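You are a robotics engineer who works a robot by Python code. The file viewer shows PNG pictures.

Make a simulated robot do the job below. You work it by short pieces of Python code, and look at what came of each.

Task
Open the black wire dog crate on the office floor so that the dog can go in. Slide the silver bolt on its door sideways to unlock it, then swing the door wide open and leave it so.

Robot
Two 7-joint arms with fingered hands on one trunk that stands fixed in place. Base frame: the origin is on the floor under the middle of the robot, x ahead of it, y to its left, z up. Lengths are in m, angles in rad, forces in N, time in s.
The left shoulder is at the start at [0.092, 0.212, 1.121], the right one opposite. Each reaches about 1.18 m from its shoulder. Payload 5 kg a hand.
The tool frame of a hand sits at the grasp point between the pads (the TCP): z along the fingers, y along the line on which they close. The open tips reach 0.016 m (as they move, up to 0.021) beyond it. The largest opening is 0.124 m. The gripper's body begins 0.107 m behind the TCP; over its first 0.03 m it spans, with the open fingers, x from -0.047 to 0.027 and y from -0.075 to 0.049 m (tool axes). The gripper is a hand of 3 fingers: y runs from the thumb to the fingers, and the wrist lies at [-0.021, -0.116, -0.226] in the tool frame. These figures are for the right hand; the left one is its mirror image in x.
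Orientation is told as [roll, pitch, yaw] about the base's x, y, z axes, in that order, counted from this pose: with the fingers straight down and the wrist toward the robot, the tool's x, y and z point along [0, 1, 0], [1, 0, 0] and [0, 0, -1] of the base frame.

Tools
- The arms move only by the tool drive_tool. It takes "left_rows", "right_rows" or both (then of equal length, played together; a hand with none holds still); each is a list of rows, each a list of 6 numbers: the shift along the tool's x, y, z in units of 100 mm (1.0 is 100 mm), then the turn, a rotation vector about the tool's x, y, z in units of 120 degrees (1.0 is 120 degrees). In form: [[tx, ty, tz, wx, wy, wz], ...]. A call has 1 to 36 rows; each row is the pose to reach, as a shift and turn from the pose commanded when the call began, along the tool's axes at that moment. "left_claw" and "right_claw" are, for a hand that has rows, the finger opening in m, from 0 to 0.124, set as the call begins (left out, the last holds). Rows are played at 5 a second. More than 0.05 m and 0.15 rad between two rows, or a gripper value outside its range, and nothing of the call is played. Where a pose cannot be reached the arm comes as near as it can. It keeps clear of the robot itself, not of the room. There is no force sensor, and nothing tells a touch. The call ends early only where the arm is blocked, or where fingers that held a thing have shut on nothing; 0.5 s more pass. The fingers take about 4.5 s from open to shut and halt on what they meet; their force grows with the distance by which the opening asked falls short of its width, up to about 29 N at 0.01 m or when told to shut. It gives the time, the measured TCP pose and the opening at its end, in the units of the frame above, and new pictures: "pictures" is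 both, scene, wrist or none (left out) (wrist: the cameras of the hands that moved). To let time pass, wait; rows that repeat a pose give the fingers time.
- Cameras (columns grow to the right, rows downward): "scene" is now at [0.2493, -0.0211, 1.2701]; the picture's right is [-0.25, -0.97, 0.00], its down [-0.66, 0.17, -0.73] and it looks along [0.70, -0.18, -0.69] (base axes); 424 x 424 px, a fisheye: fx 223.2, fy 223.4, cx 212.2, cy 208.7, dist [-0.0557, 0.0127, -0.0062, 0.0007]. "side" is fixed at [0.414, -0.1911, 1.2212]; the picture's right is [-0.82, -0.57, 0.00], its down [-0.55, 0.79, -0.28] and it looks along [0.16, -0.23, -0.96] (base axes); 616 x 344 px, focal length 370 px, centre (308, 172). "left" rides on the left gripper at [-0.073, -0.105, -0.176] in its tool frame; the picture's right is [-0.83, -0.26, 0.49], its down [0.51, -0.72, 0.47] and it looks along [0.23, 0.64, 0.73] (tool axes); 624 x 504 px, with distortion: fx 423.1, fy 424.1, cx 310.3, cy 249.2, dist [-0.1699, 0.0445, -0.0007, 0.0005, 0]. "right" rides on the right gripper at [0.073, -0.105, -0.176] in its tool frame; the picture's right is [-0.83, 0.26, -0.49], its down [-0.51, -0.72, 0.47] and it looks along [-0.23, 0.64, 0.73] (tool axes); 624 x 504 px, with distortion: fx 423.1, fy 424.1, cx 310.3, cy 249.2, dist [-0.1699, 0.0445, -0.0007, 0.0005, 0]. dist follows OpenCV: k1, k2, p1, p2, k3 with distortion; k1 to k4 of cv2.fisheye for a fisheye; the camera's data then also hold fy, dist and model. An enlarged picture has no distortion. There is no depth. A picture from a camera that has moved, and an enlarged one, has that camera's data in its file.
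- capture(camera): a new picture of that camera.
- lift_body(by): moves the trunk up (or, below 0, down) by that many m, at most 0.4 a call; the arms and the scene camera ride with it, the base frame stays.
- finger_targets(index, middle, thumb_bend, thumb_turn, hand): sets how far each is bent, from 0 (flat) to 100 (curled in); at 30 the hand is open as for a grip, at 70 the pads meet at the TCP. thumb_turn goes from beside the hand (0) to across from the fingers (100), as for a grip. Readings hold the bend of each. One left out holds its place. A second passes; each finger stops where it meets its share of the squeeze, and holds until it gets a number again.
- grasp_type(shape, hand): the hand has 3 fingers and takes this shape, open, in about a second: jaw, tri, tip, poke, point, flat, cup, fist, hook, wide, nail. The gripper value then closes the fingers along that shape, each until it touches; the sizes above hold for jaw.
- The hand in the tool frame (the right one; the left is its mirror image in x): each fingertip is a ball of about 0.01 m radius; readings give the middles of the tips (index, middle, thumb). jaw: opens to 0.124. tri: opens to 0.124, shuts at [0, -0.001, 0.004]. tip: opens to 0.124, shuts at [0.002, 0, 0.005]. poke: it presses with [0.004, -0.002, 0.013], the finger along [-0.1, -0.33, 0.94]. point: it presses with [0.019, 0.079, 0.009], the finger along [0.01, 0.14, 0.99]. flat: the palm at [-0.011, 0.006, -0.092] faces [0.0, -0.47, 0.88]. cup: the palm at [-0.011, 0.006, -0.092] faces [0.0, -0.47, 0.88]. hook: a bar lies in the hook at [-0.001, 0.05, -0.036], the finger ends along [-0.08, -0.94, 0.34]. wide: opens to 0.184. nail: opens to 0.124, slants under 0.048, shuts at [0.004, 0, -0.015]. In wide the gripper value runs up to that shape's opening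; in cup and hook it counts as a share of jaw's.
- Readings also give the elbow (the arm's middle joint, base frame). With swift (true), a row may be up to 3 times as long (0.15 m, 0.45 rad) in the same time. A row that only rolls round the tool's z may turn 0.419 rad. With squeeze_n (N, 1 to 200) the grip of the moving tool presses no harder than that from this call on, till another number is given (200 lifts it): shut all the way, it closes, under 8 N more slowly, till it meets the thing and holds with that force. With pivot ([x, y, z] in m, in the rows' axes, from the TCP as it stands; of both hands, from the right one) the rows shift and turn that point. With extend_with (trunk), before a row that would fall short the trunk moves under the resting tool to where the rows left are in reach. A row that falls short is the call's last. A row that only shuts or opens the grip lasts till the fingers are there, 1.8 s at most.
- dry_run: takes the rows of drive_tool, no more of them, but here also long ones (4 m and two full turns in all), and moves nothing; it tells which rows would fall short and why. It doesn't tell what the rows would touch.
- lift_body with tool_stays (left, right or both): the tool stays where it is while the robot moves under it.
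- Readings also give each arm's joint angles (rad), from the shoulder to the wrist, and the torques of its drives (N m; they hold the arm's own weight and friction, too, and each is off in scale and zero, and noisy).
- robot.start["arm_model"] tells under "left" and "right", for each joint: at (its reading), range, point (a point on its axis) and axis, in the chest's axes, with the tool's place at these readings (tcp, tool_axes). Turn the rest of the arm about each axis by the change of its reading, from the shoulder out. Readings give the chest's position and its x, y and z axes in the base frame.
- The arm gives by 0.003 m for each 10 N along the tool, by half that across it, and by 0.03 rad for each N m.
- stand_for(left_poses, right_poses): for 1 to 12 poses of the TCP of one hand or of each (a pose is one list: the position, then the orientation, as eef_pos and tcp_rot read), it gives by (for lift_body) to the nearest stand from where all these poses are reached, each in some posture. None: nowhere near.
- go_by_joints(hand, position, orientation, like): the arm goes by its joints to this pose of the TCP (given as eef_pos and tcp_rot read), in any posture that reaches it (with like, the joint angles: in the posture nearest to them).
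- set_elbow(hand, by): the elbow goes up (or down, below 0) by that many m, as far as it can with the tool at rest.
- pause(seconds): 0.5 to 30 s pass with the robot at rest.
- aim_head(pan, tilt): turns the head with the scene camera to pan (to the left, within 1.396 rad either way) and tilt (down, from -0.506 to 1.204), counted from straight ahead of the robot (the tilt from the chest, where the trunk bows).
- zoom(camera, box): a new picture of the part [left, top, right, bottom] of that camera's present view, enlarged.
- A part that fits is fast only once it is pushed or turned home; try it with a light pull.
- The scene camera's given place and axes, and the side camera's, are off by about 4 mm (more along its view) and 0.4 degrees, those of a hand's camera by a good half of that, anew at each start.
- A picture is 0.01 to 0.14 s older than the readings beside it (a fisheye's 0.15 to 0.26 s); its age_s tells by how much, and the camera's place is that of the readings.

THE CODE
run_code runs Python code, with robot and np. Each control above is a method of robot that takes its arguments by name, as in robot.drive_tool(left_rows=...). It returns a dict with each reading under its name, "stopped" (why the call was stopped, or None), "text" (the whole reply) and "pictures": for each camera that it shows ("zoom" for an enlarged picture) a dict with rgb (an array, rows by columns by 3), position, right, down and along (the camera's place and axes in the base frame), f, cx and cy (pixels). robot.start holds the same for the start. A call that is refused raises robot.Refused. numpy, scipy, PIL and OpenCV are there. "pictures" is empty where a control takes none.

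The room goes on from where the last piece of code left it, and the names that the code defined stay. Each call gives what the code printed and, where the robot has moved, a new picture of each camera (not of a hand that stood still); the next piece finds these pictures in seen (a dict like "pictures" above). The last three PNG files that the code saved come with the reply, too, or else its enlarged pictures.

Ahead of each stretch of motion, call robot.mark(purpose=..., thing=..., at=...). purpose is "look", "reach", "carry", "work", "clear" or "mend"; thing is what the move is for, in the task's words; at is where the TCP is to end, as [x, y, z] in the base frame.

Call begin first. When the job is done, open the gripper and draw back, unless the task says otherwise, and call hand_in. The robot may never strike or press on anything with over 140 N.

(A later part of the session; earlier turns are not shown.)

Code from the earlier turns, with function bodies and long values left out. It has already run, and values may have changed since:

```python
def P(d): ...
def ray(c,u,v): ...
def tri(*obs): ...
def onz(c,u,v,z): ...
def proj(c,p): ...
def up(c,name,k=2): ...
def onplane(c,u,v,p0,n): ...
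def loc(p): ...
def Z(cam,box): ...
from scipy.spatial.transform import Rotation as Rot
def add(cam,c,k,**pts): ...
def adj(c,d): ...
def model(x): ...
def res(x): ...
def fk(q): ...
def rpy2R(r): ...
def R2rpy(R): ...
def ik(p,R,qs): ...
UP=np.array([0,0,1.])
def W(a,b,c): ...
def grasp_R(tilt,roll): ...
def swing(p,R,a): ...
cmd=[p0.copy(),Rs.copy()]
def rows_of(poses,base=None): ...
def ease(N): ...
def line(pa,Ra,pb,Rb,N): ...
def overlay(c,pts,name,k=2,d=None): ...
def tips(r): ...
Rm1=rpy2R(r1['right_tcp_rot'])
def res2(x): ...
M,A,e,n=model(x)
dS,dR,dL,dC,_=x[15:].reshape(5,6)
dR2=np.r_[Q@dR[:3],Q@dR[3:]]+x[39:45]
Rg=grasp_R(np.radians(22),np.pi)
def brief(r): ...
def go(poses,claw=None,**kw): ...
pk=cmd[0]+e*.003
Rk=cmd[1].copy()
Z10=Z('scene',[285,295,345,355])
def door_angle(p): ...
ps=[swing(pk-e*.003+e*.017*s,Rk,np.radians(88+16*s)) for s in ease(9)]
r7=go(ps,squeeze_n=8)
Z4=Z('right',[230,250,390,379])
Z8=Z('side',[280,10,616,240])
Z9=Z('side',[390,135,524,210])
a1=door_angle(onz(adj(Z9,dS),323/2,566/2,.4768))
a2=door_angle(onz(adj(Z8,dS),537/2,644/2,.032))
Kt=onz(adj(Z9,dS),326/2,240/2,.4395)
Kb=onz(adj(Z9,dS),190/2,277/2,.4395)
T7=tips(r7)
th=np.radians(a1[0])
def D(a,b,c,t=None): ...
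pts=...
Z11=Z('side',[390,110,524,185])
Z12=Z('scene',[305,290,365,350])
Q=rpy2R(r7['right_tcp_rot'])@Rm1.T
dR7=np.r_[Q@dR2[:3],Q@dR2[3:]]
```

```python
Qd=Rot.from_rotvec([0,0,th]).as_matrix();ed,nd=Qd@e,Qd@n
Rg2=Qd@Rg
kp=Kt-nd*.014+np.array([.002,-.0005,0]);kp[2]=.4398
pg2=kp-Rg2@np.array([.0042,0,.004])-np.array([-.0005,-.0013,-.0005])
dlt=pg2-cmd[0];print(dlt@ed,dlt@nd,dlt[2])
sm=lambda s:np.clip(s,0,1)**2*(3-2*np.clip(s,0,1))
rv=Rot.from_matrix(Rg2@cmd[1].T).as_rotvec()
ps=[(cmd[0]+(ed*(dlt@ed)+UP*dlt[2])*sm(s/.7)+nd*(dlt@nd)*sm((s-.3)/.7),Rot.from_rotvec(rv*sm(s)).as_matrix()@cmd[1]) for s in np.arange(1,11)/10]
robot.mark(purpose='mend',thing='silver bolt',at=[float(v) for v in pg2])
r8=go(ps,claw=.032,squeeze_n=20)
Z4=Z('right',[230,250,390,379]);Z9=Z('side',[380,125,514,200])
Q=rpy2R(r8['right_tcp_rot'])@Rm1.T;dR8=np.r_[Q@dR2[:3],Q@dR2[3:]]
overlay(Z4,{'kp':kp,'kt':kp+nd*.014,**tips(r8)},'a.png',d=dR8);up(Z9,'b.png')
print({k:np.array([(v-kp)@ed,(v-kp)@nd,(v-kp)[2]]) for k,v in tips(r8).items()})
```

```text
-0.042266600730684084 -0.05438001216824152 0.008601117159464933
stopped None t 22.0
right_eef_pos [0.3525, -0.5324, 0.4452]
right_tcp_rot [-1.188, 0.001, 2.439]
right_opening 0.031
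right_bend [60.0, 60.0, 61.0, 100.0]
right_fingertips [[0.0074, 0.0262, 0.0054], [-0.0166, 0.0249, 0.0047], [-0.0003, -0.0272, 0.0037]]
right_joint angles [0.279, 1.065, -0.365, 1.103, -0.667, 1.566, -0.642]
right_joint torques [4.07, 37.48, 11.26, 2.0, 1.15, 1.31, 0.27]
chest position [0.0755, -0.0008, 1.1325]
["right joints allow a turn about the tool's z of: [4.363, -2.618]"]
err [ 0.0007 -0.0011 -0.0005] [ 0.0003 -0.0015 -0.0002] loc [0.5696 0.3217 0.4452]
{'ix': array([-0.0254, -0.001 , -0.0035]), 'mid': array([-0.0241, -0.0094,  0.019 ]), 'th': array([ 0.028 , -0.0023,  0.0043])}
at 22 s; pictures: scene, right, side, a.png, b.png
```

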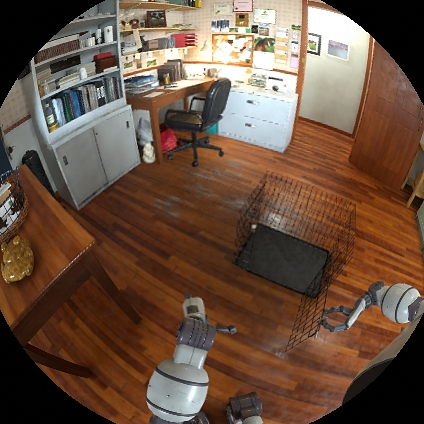

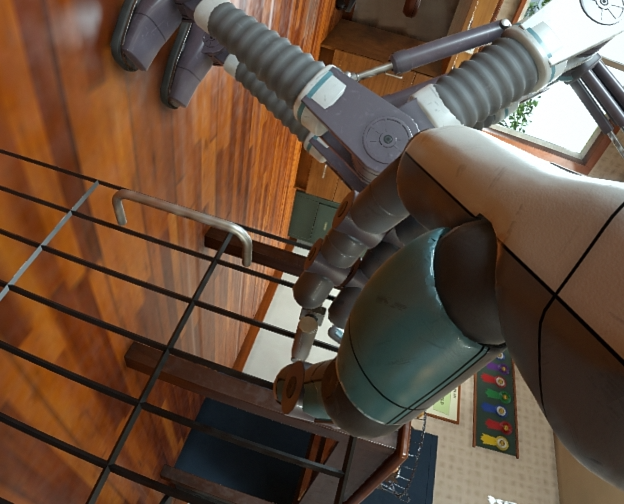

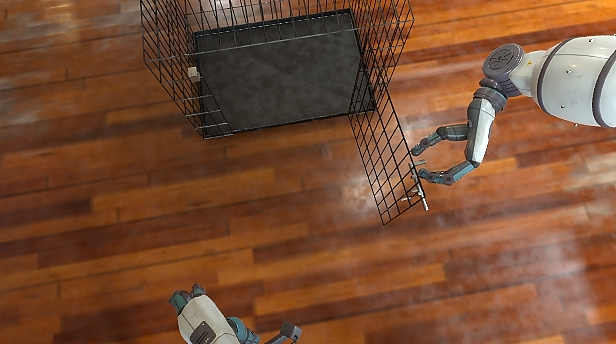

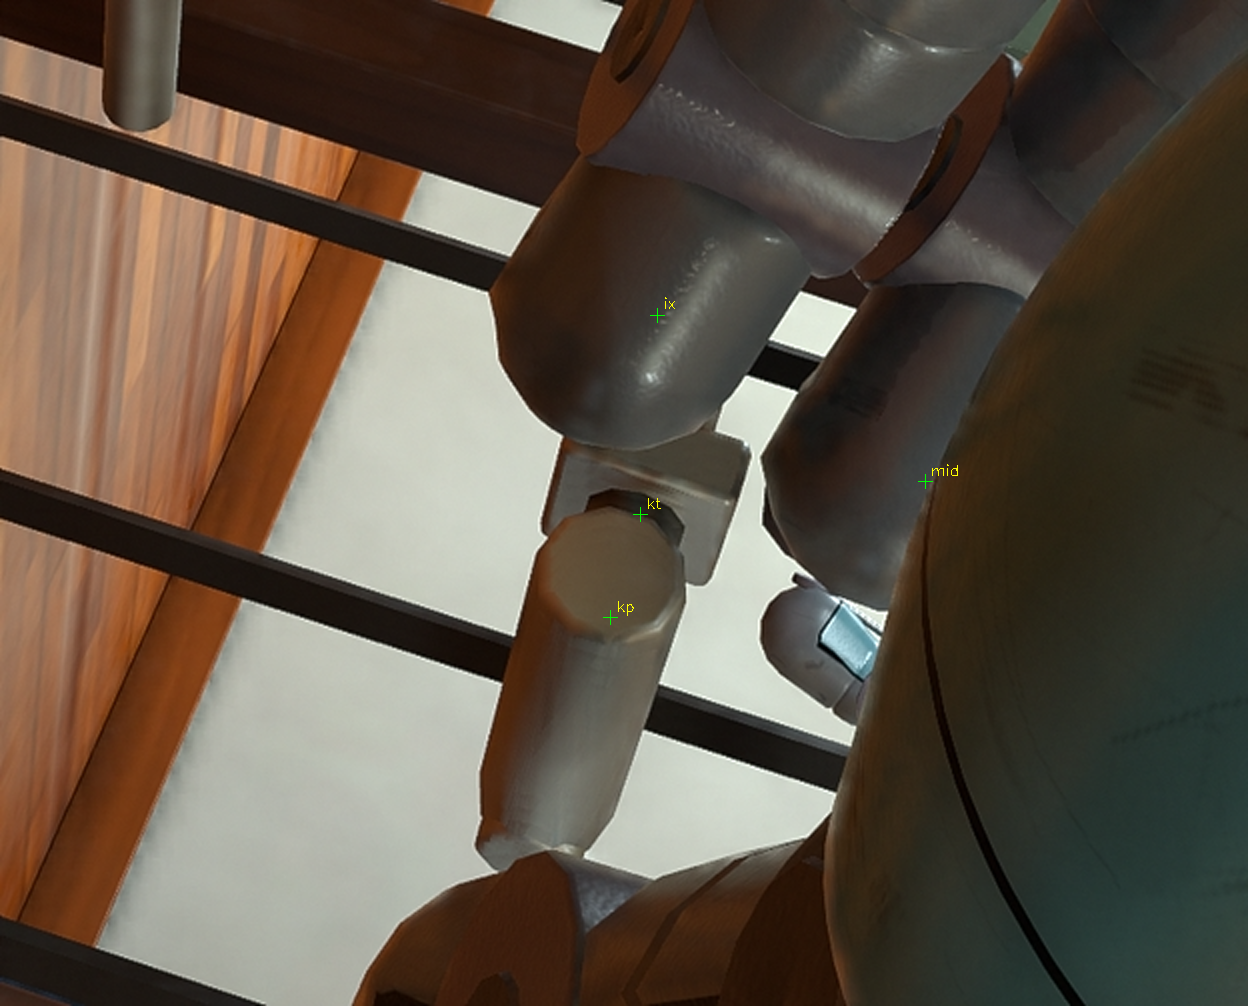

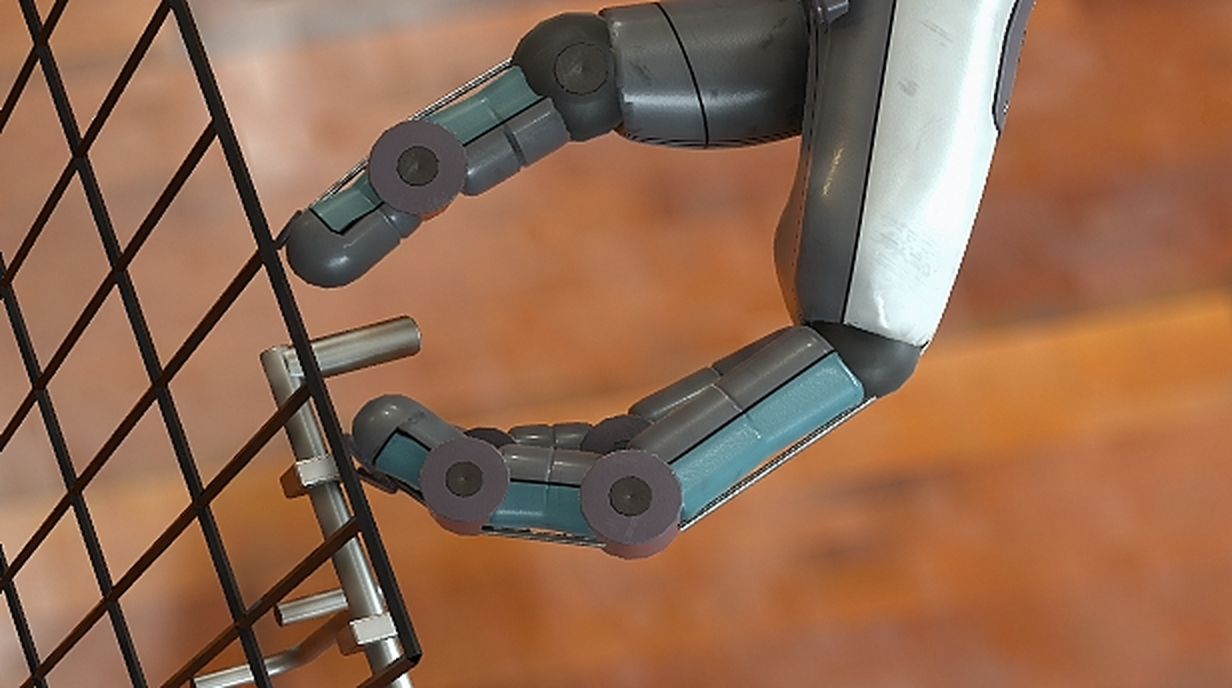

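```python
r9=go([(cmd[0].copy(),cmd[1].copy())],claw=0.0,squeeze_n=12)
if r9['right_opening']>.003 or r9['right_fingertips'][0][1]-r9['right_fingertips'][2][1]>.02:
    pt=cmd[0]+ed*.020
    robot.mark(purpose='mend',thing='silver bolt',at=[float(v) for v in pt])
    r10=go(line(*cmd,pt,cmd[1],5))
Z4=Z('right',[230,250,390,379]);Z9=Z('side',[380,140,514,215])
up(Z4,'a.png');up(Z9,'b.png')
```

```text
stopped None t 24.0
right_eef_pos [0.3527, -0.5325, 0.4453]
right_tcp_rot [-1.19, 0.001, 2.439]
right_opening 0.0027
right_bend [68.0, 71.0, 69.0, 100.0]
right_fingertips [[0.0085, 0.0124, 0.0047], [-0.0155, 0.0065, 0.0034], [-0.0006, -0.0108, 0.0029]]
right_joint angles [0.279, 1.065, -0.365, 1.101, -0.667, 1.567, -0.642]
right_joint torques [3.51, 37.0, 10.97, 2.34, 1.1, 1.46, 0.25]
chest position [0.0755, -0.0008, 1.1325]
["right joints allow a turn about the tool's z of: [4.363, -2.618]"]
err [ 0.0009 -0.0012 -0.0004] [ 0.0018 -0.0028 -0.0002] loc [0.5696 0.3214 0.4453]
stopped None t 25.9
right_eef_pos [0.3666, -0.5465, 0.4468]
right_tcp_rot [-1.188, 0.001, 2.439]
right_opening 0.0027
right_bend [68.0, 71.0, 69.0, 100.0]
right_fingertips [[0.0085, 0.0124, 0.0047], [-0.0155, 0.0065, 0.0034], [-0.0006, -0.0108, 0.0029]]
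right_joint angles [0.342, 1.052, -0.38, 1.042, -0.688, 1.607, -0.634]
right_joint torques [7.46, 39.31, 12.69, 2.34, 1.76, 1.78, 0.11]
chest position [0.0756, -0.001, 1.1324]
["right joints allow a turn about the tool's z of: [4.363, -2.618]"]
err [-0.0005 -0.0023  0.0011] [ 0.0003 -0.0015 -0.0002] loc [0.5695 0.3017 0.4468]
at 26 s; pictures: scene, right, side, a.png, b.png
```

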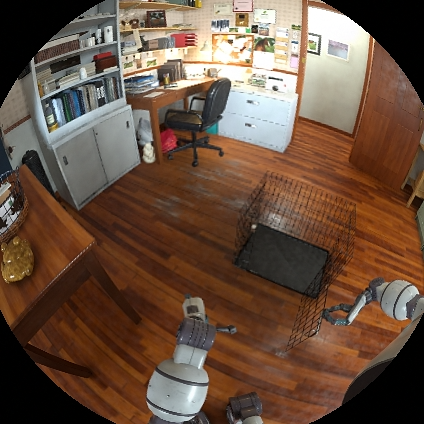

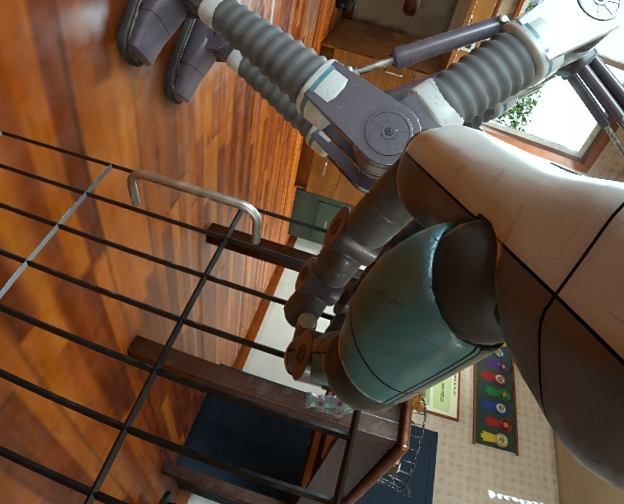

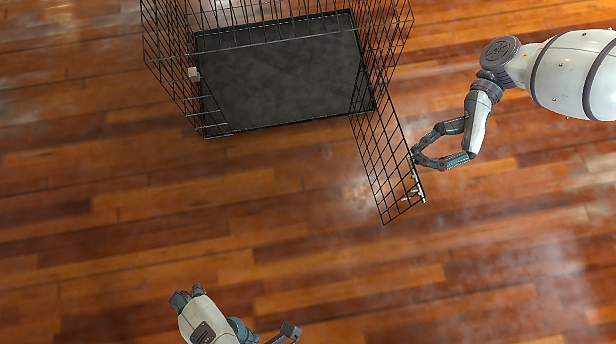

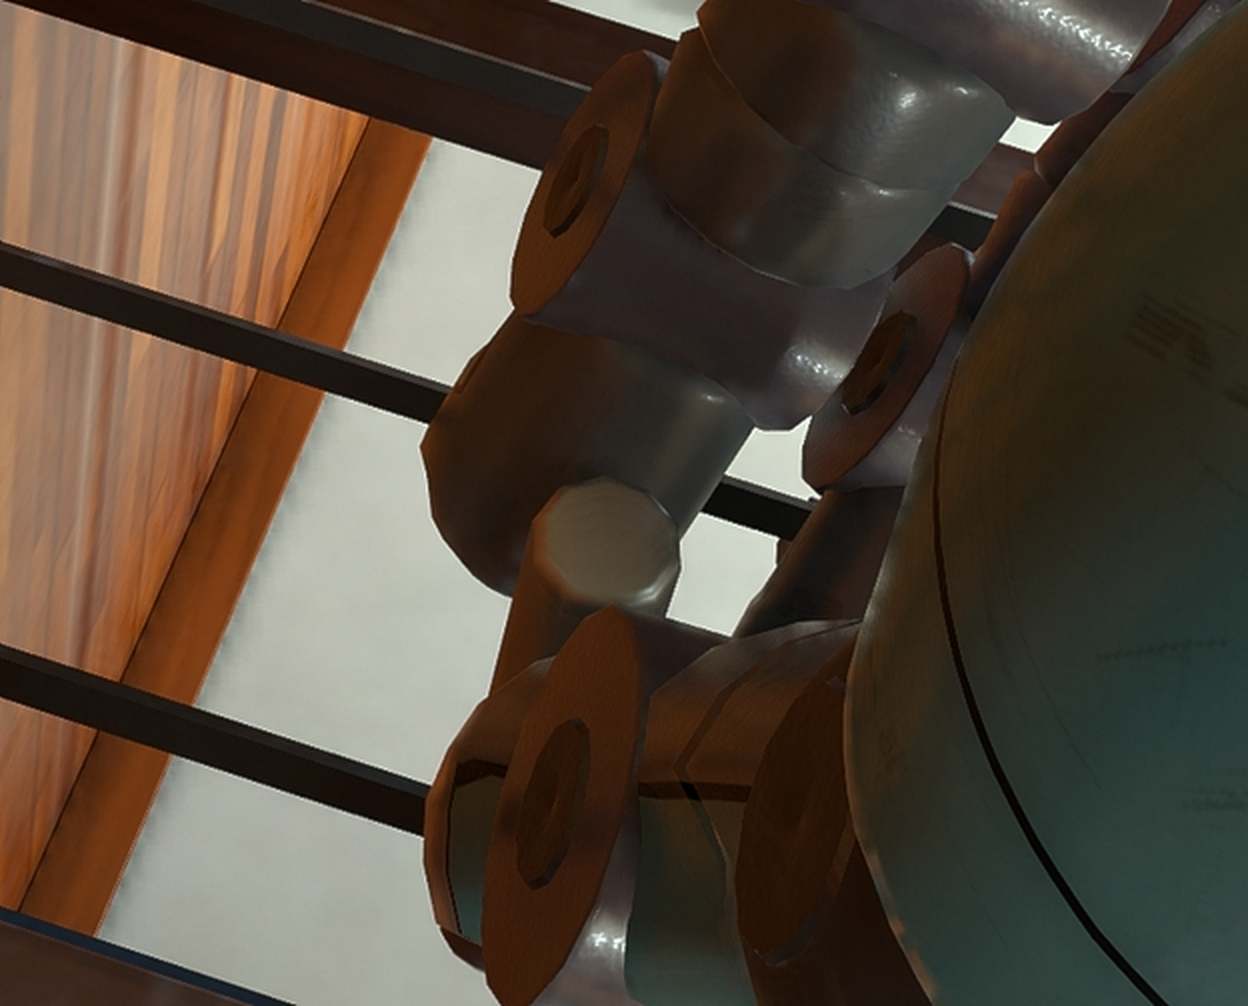

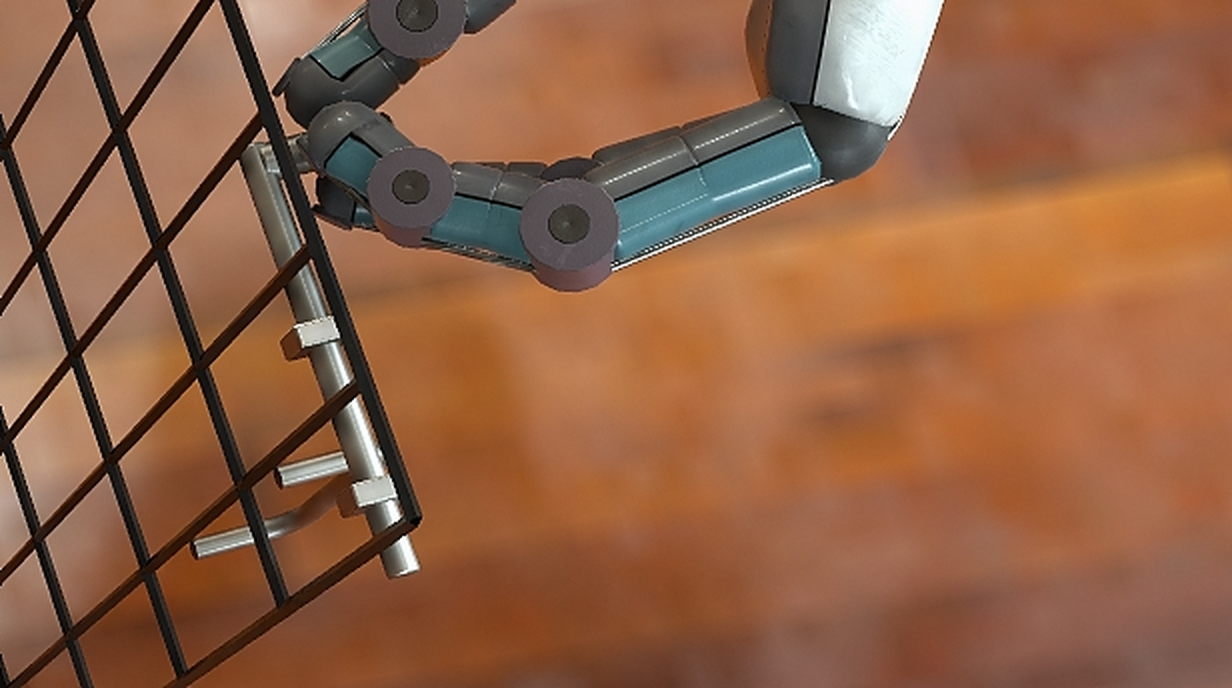

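```python
print('bolt tip',door_angle(onz(adj(Z9,dS),405/2,573/2,.4388)),'door',door_angle(onz(adj(Z9,dS),415/2,521/2,.4768)))
pk2,Rk2=cmd[0].copy(),cmd[1].copy()
ps=[swing(pk2,Rk2,np.radians(1.5)*s) for s in (.5,1)]
robot.mark(purpose='work',thing='crate door',at=[float(v) for v in ps[-1][0]])
r11=go(ps,squeeze_n=8)
Z4=Z('right',[230,250,390,379]);Z9=Z('side',[380,140,514,215])
up(Z4,'a.png');up(Z9,'b.png')
```

```text
bolt tip (np.float64(96.04744898383119), np.float64(0.4096810388242196)) door (np.float64(95.04500465275827), np.float64(0.4030990166476686))
stopped None t 26.8
right_eef_pos [0.3635, -0.5492, 0.4467]
right_tcp_rot [-1.193, 0.004, 2.46]
right_opening 0.0011
right_bend [67.0, 71.0, 69.0, 100.0]
right_fingertips [[0.0092, 0.0137, 0.0065], [-0.0157, 0.0066, 0.0037], [-0.0014, -0.0112, 0.0023]]
right_joint angles [0.361, 1.049, -0.389, 1.016, -0.702, 1.641, -0.649]
right_joint torques [3.81, 42.03, 11.41, -0.51, 0.61, 1.36, 0.33]
chest position [0.0755, -0.0007, 1.1325]
["right joints allow a turn about the tool's z of: [4.363, -2.618]"]
err [0.0009 0.0016 0.001 ] [ 0.0023 -0.007  -0.0054] loc [0.5736 0.302  0.4467]
at 27 s; pictures: scene, right, side, a.png, b.png
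```

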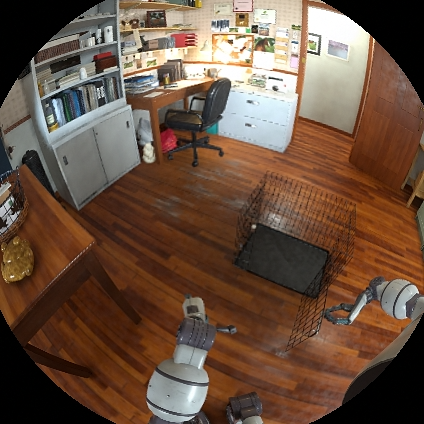

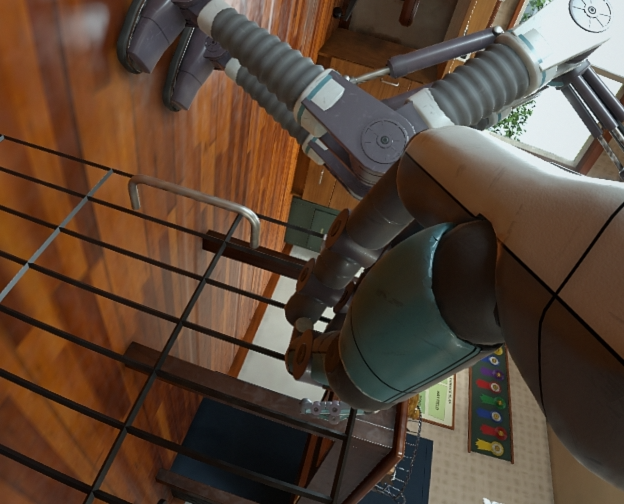

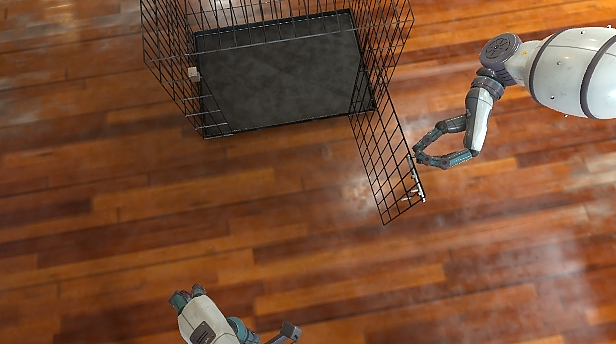

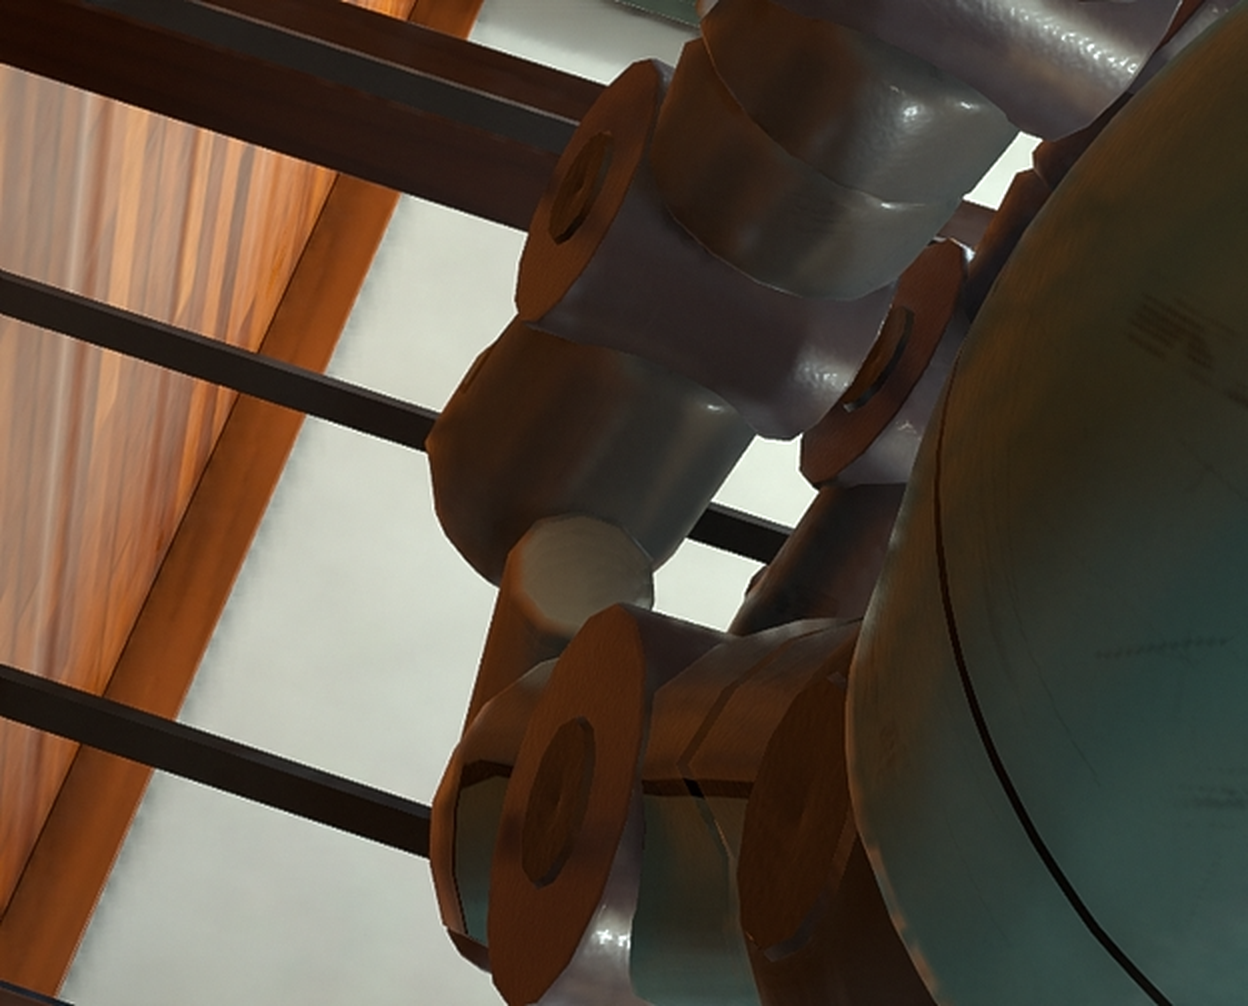

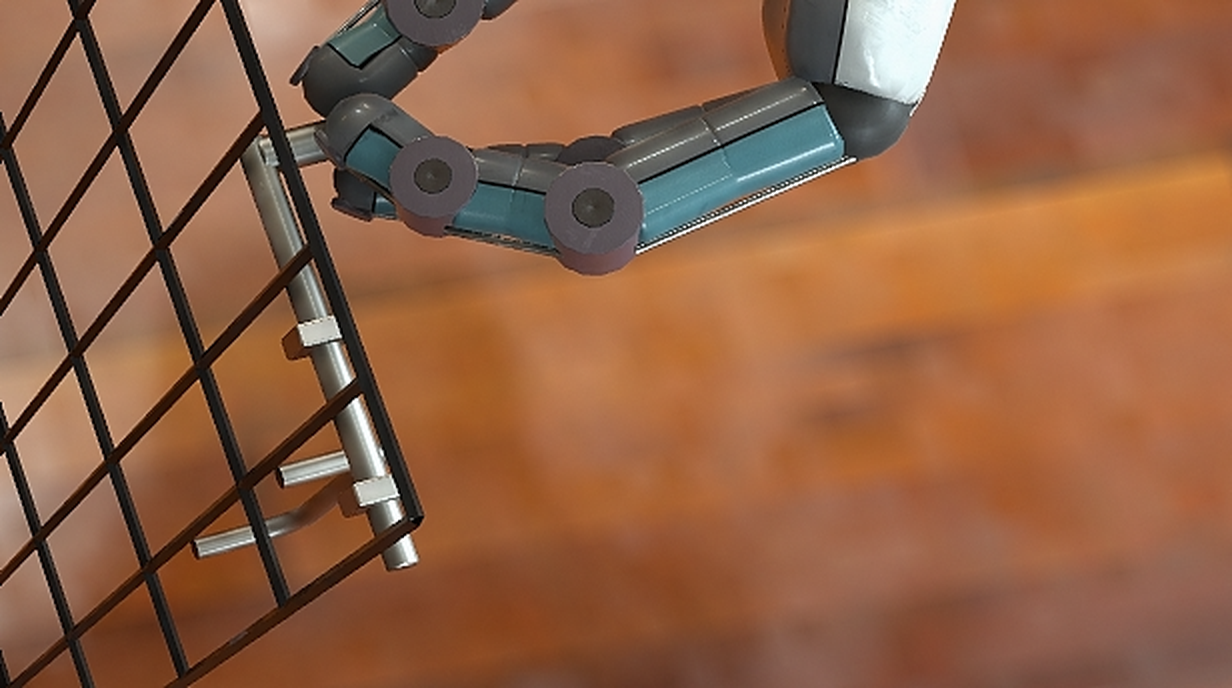

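```python
pa,Ra=cmd[0].copy(),cmd[1].copy()
Rb=Rot.from_rotvec([0,0,np.radians(75)]).as_matrix()@grasp_R(np.radians(40),np.pi)
rv=Rot.from_matrix(Rb@Ra.T).as_rotvec()
ps=[(pa+nd*.11*sm((s-.08)/.72)+(UP*.14-ed*.03)*sm((s-.25)/.75),Rot.from_rotvec(rv*sm((s-.25)/.75)).as_matrix()@Ra) for s in np.arange(1,15)/14]
d=robot.dry_run(right_rows=rows_of(ps))['text'];print(d)
if d.startswith('every row'):
    robot.mark(purpose='clear',thing='crate door',at=[float(v) for v in ps[-1][0]])
    r12=go(ps,claw=.08,squeeze_n=200)
Z9=Z('side',[380,140,514,215]);Z8=Z('side',[120,0,560,246]);Z12=Z('scene',[215,165,405,355])
up(Z9,'a.png');overlay(Z8,{k:M[k] for k in('L5','R5','L0','R0')},'b.png',d=dS);up(Z12,'c.png')
```

```text
every row is in reach
right fingertips at the last pose, as now bent (base frame): [[0.26, -0.605, 0.575], [0.275, -0.604, 0.595], [0.275, -0.624, 0.585]]
stopped None t 32.6
right_eef_pos [0.268, -0.6155, 0.586]
right_tcp_rot [-0.874, 0.004, 2.088]
right_opening 0.0774
right_bend [44.0, 44.0, 46.0, 100.0]
right_fingertips [[0.0089, 0.0502, 0.0052], [-0.016, 0.0489, 0.0047], [-0.0001, -0.0505, 0.0031]]
right_joint angles [-0.354, 1.883, -0.714, 1.578, 0.532, 1.239, -1.124]
right_joint torques [8.63, 24.89, -0.19, -2.36, 0.13, 1.43, 0.25]
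chest position [0.0749, 0.0004, 1.1338]
["right joints allow a turn about the tool's z of: [4.712, -4.363]"]
err [-0.0007 -0.0002  0.0003] [-0.0028 -0.0031 -0.0013] loc [0.6881 0.322  0.586 ]
at 33 s; pictures: scene, right, side, a.png, b.png, c.png
```

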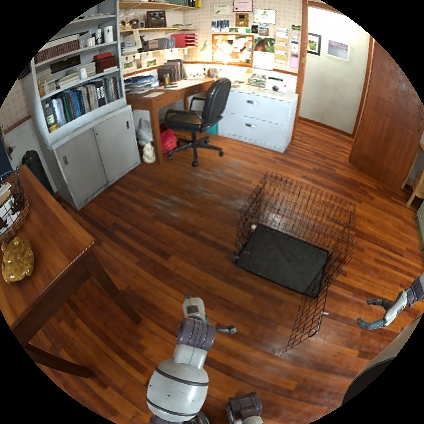

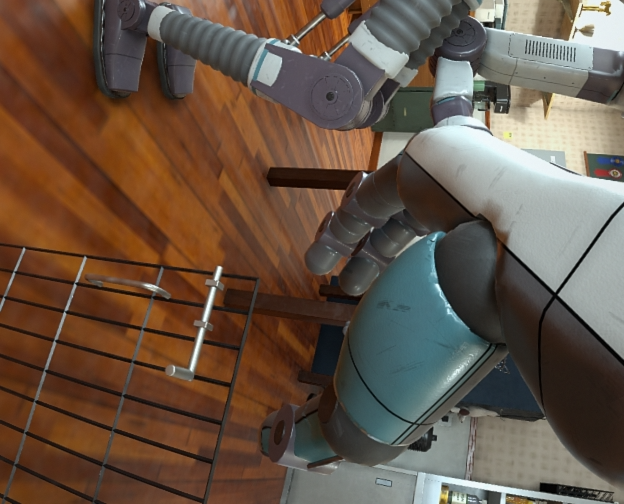

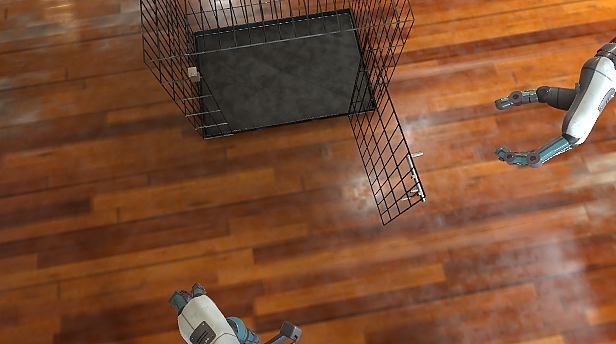

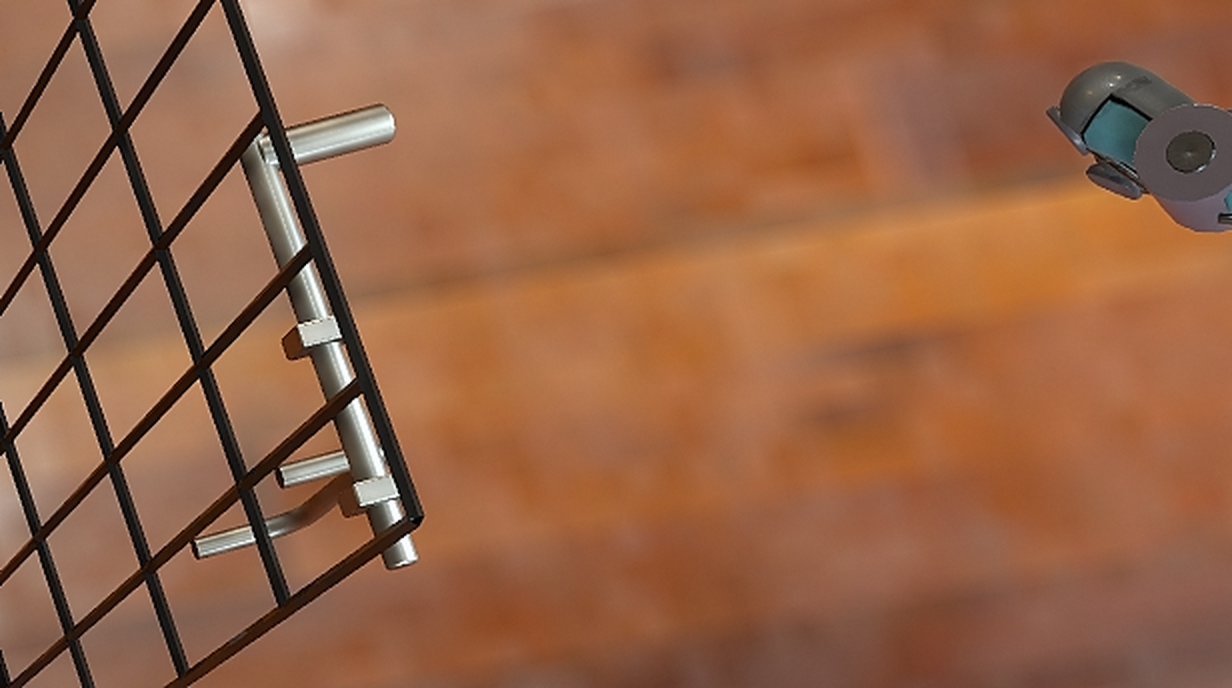

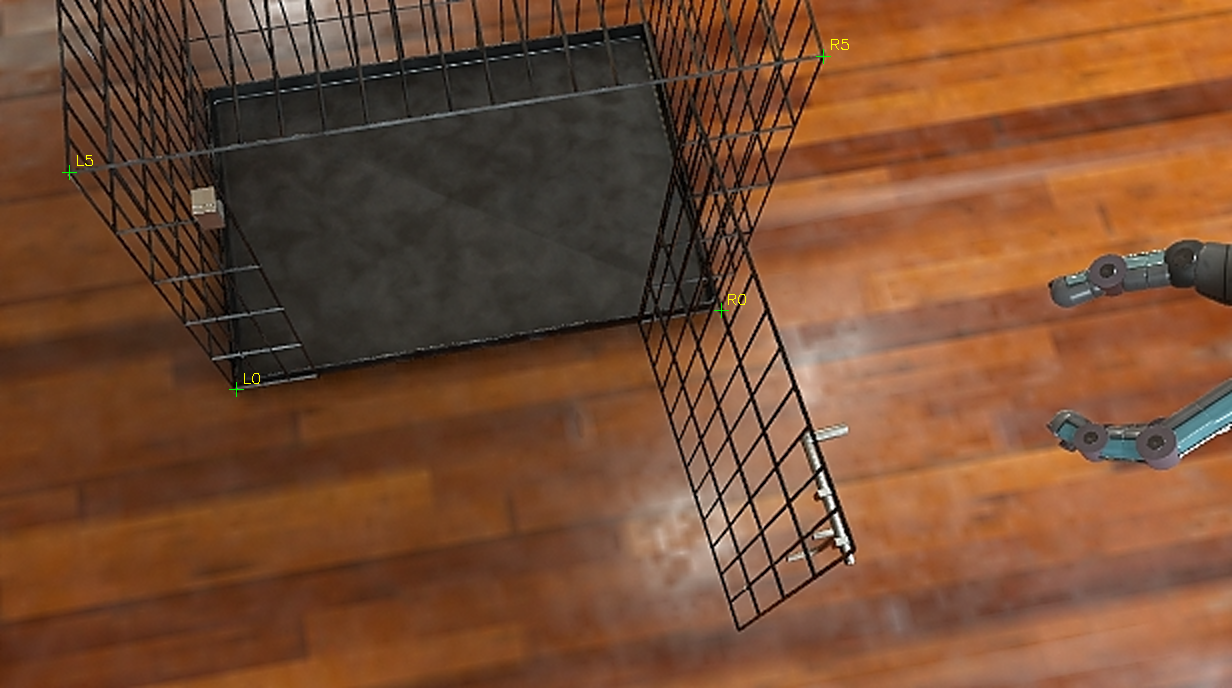

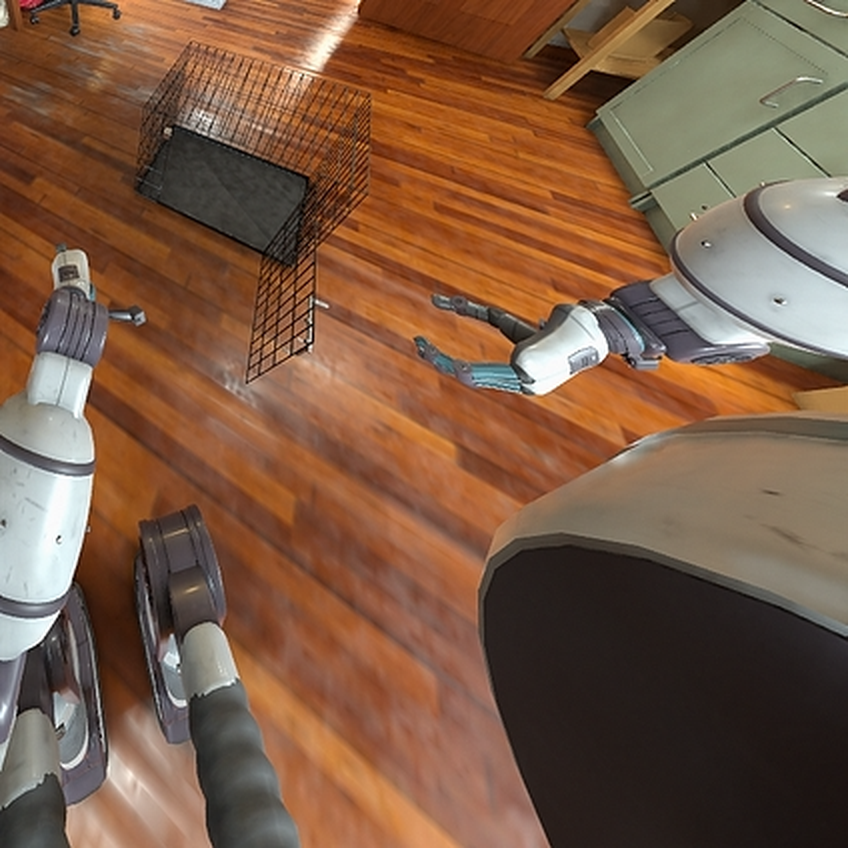

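Request:
hand_in()

```text
Handed in.
```

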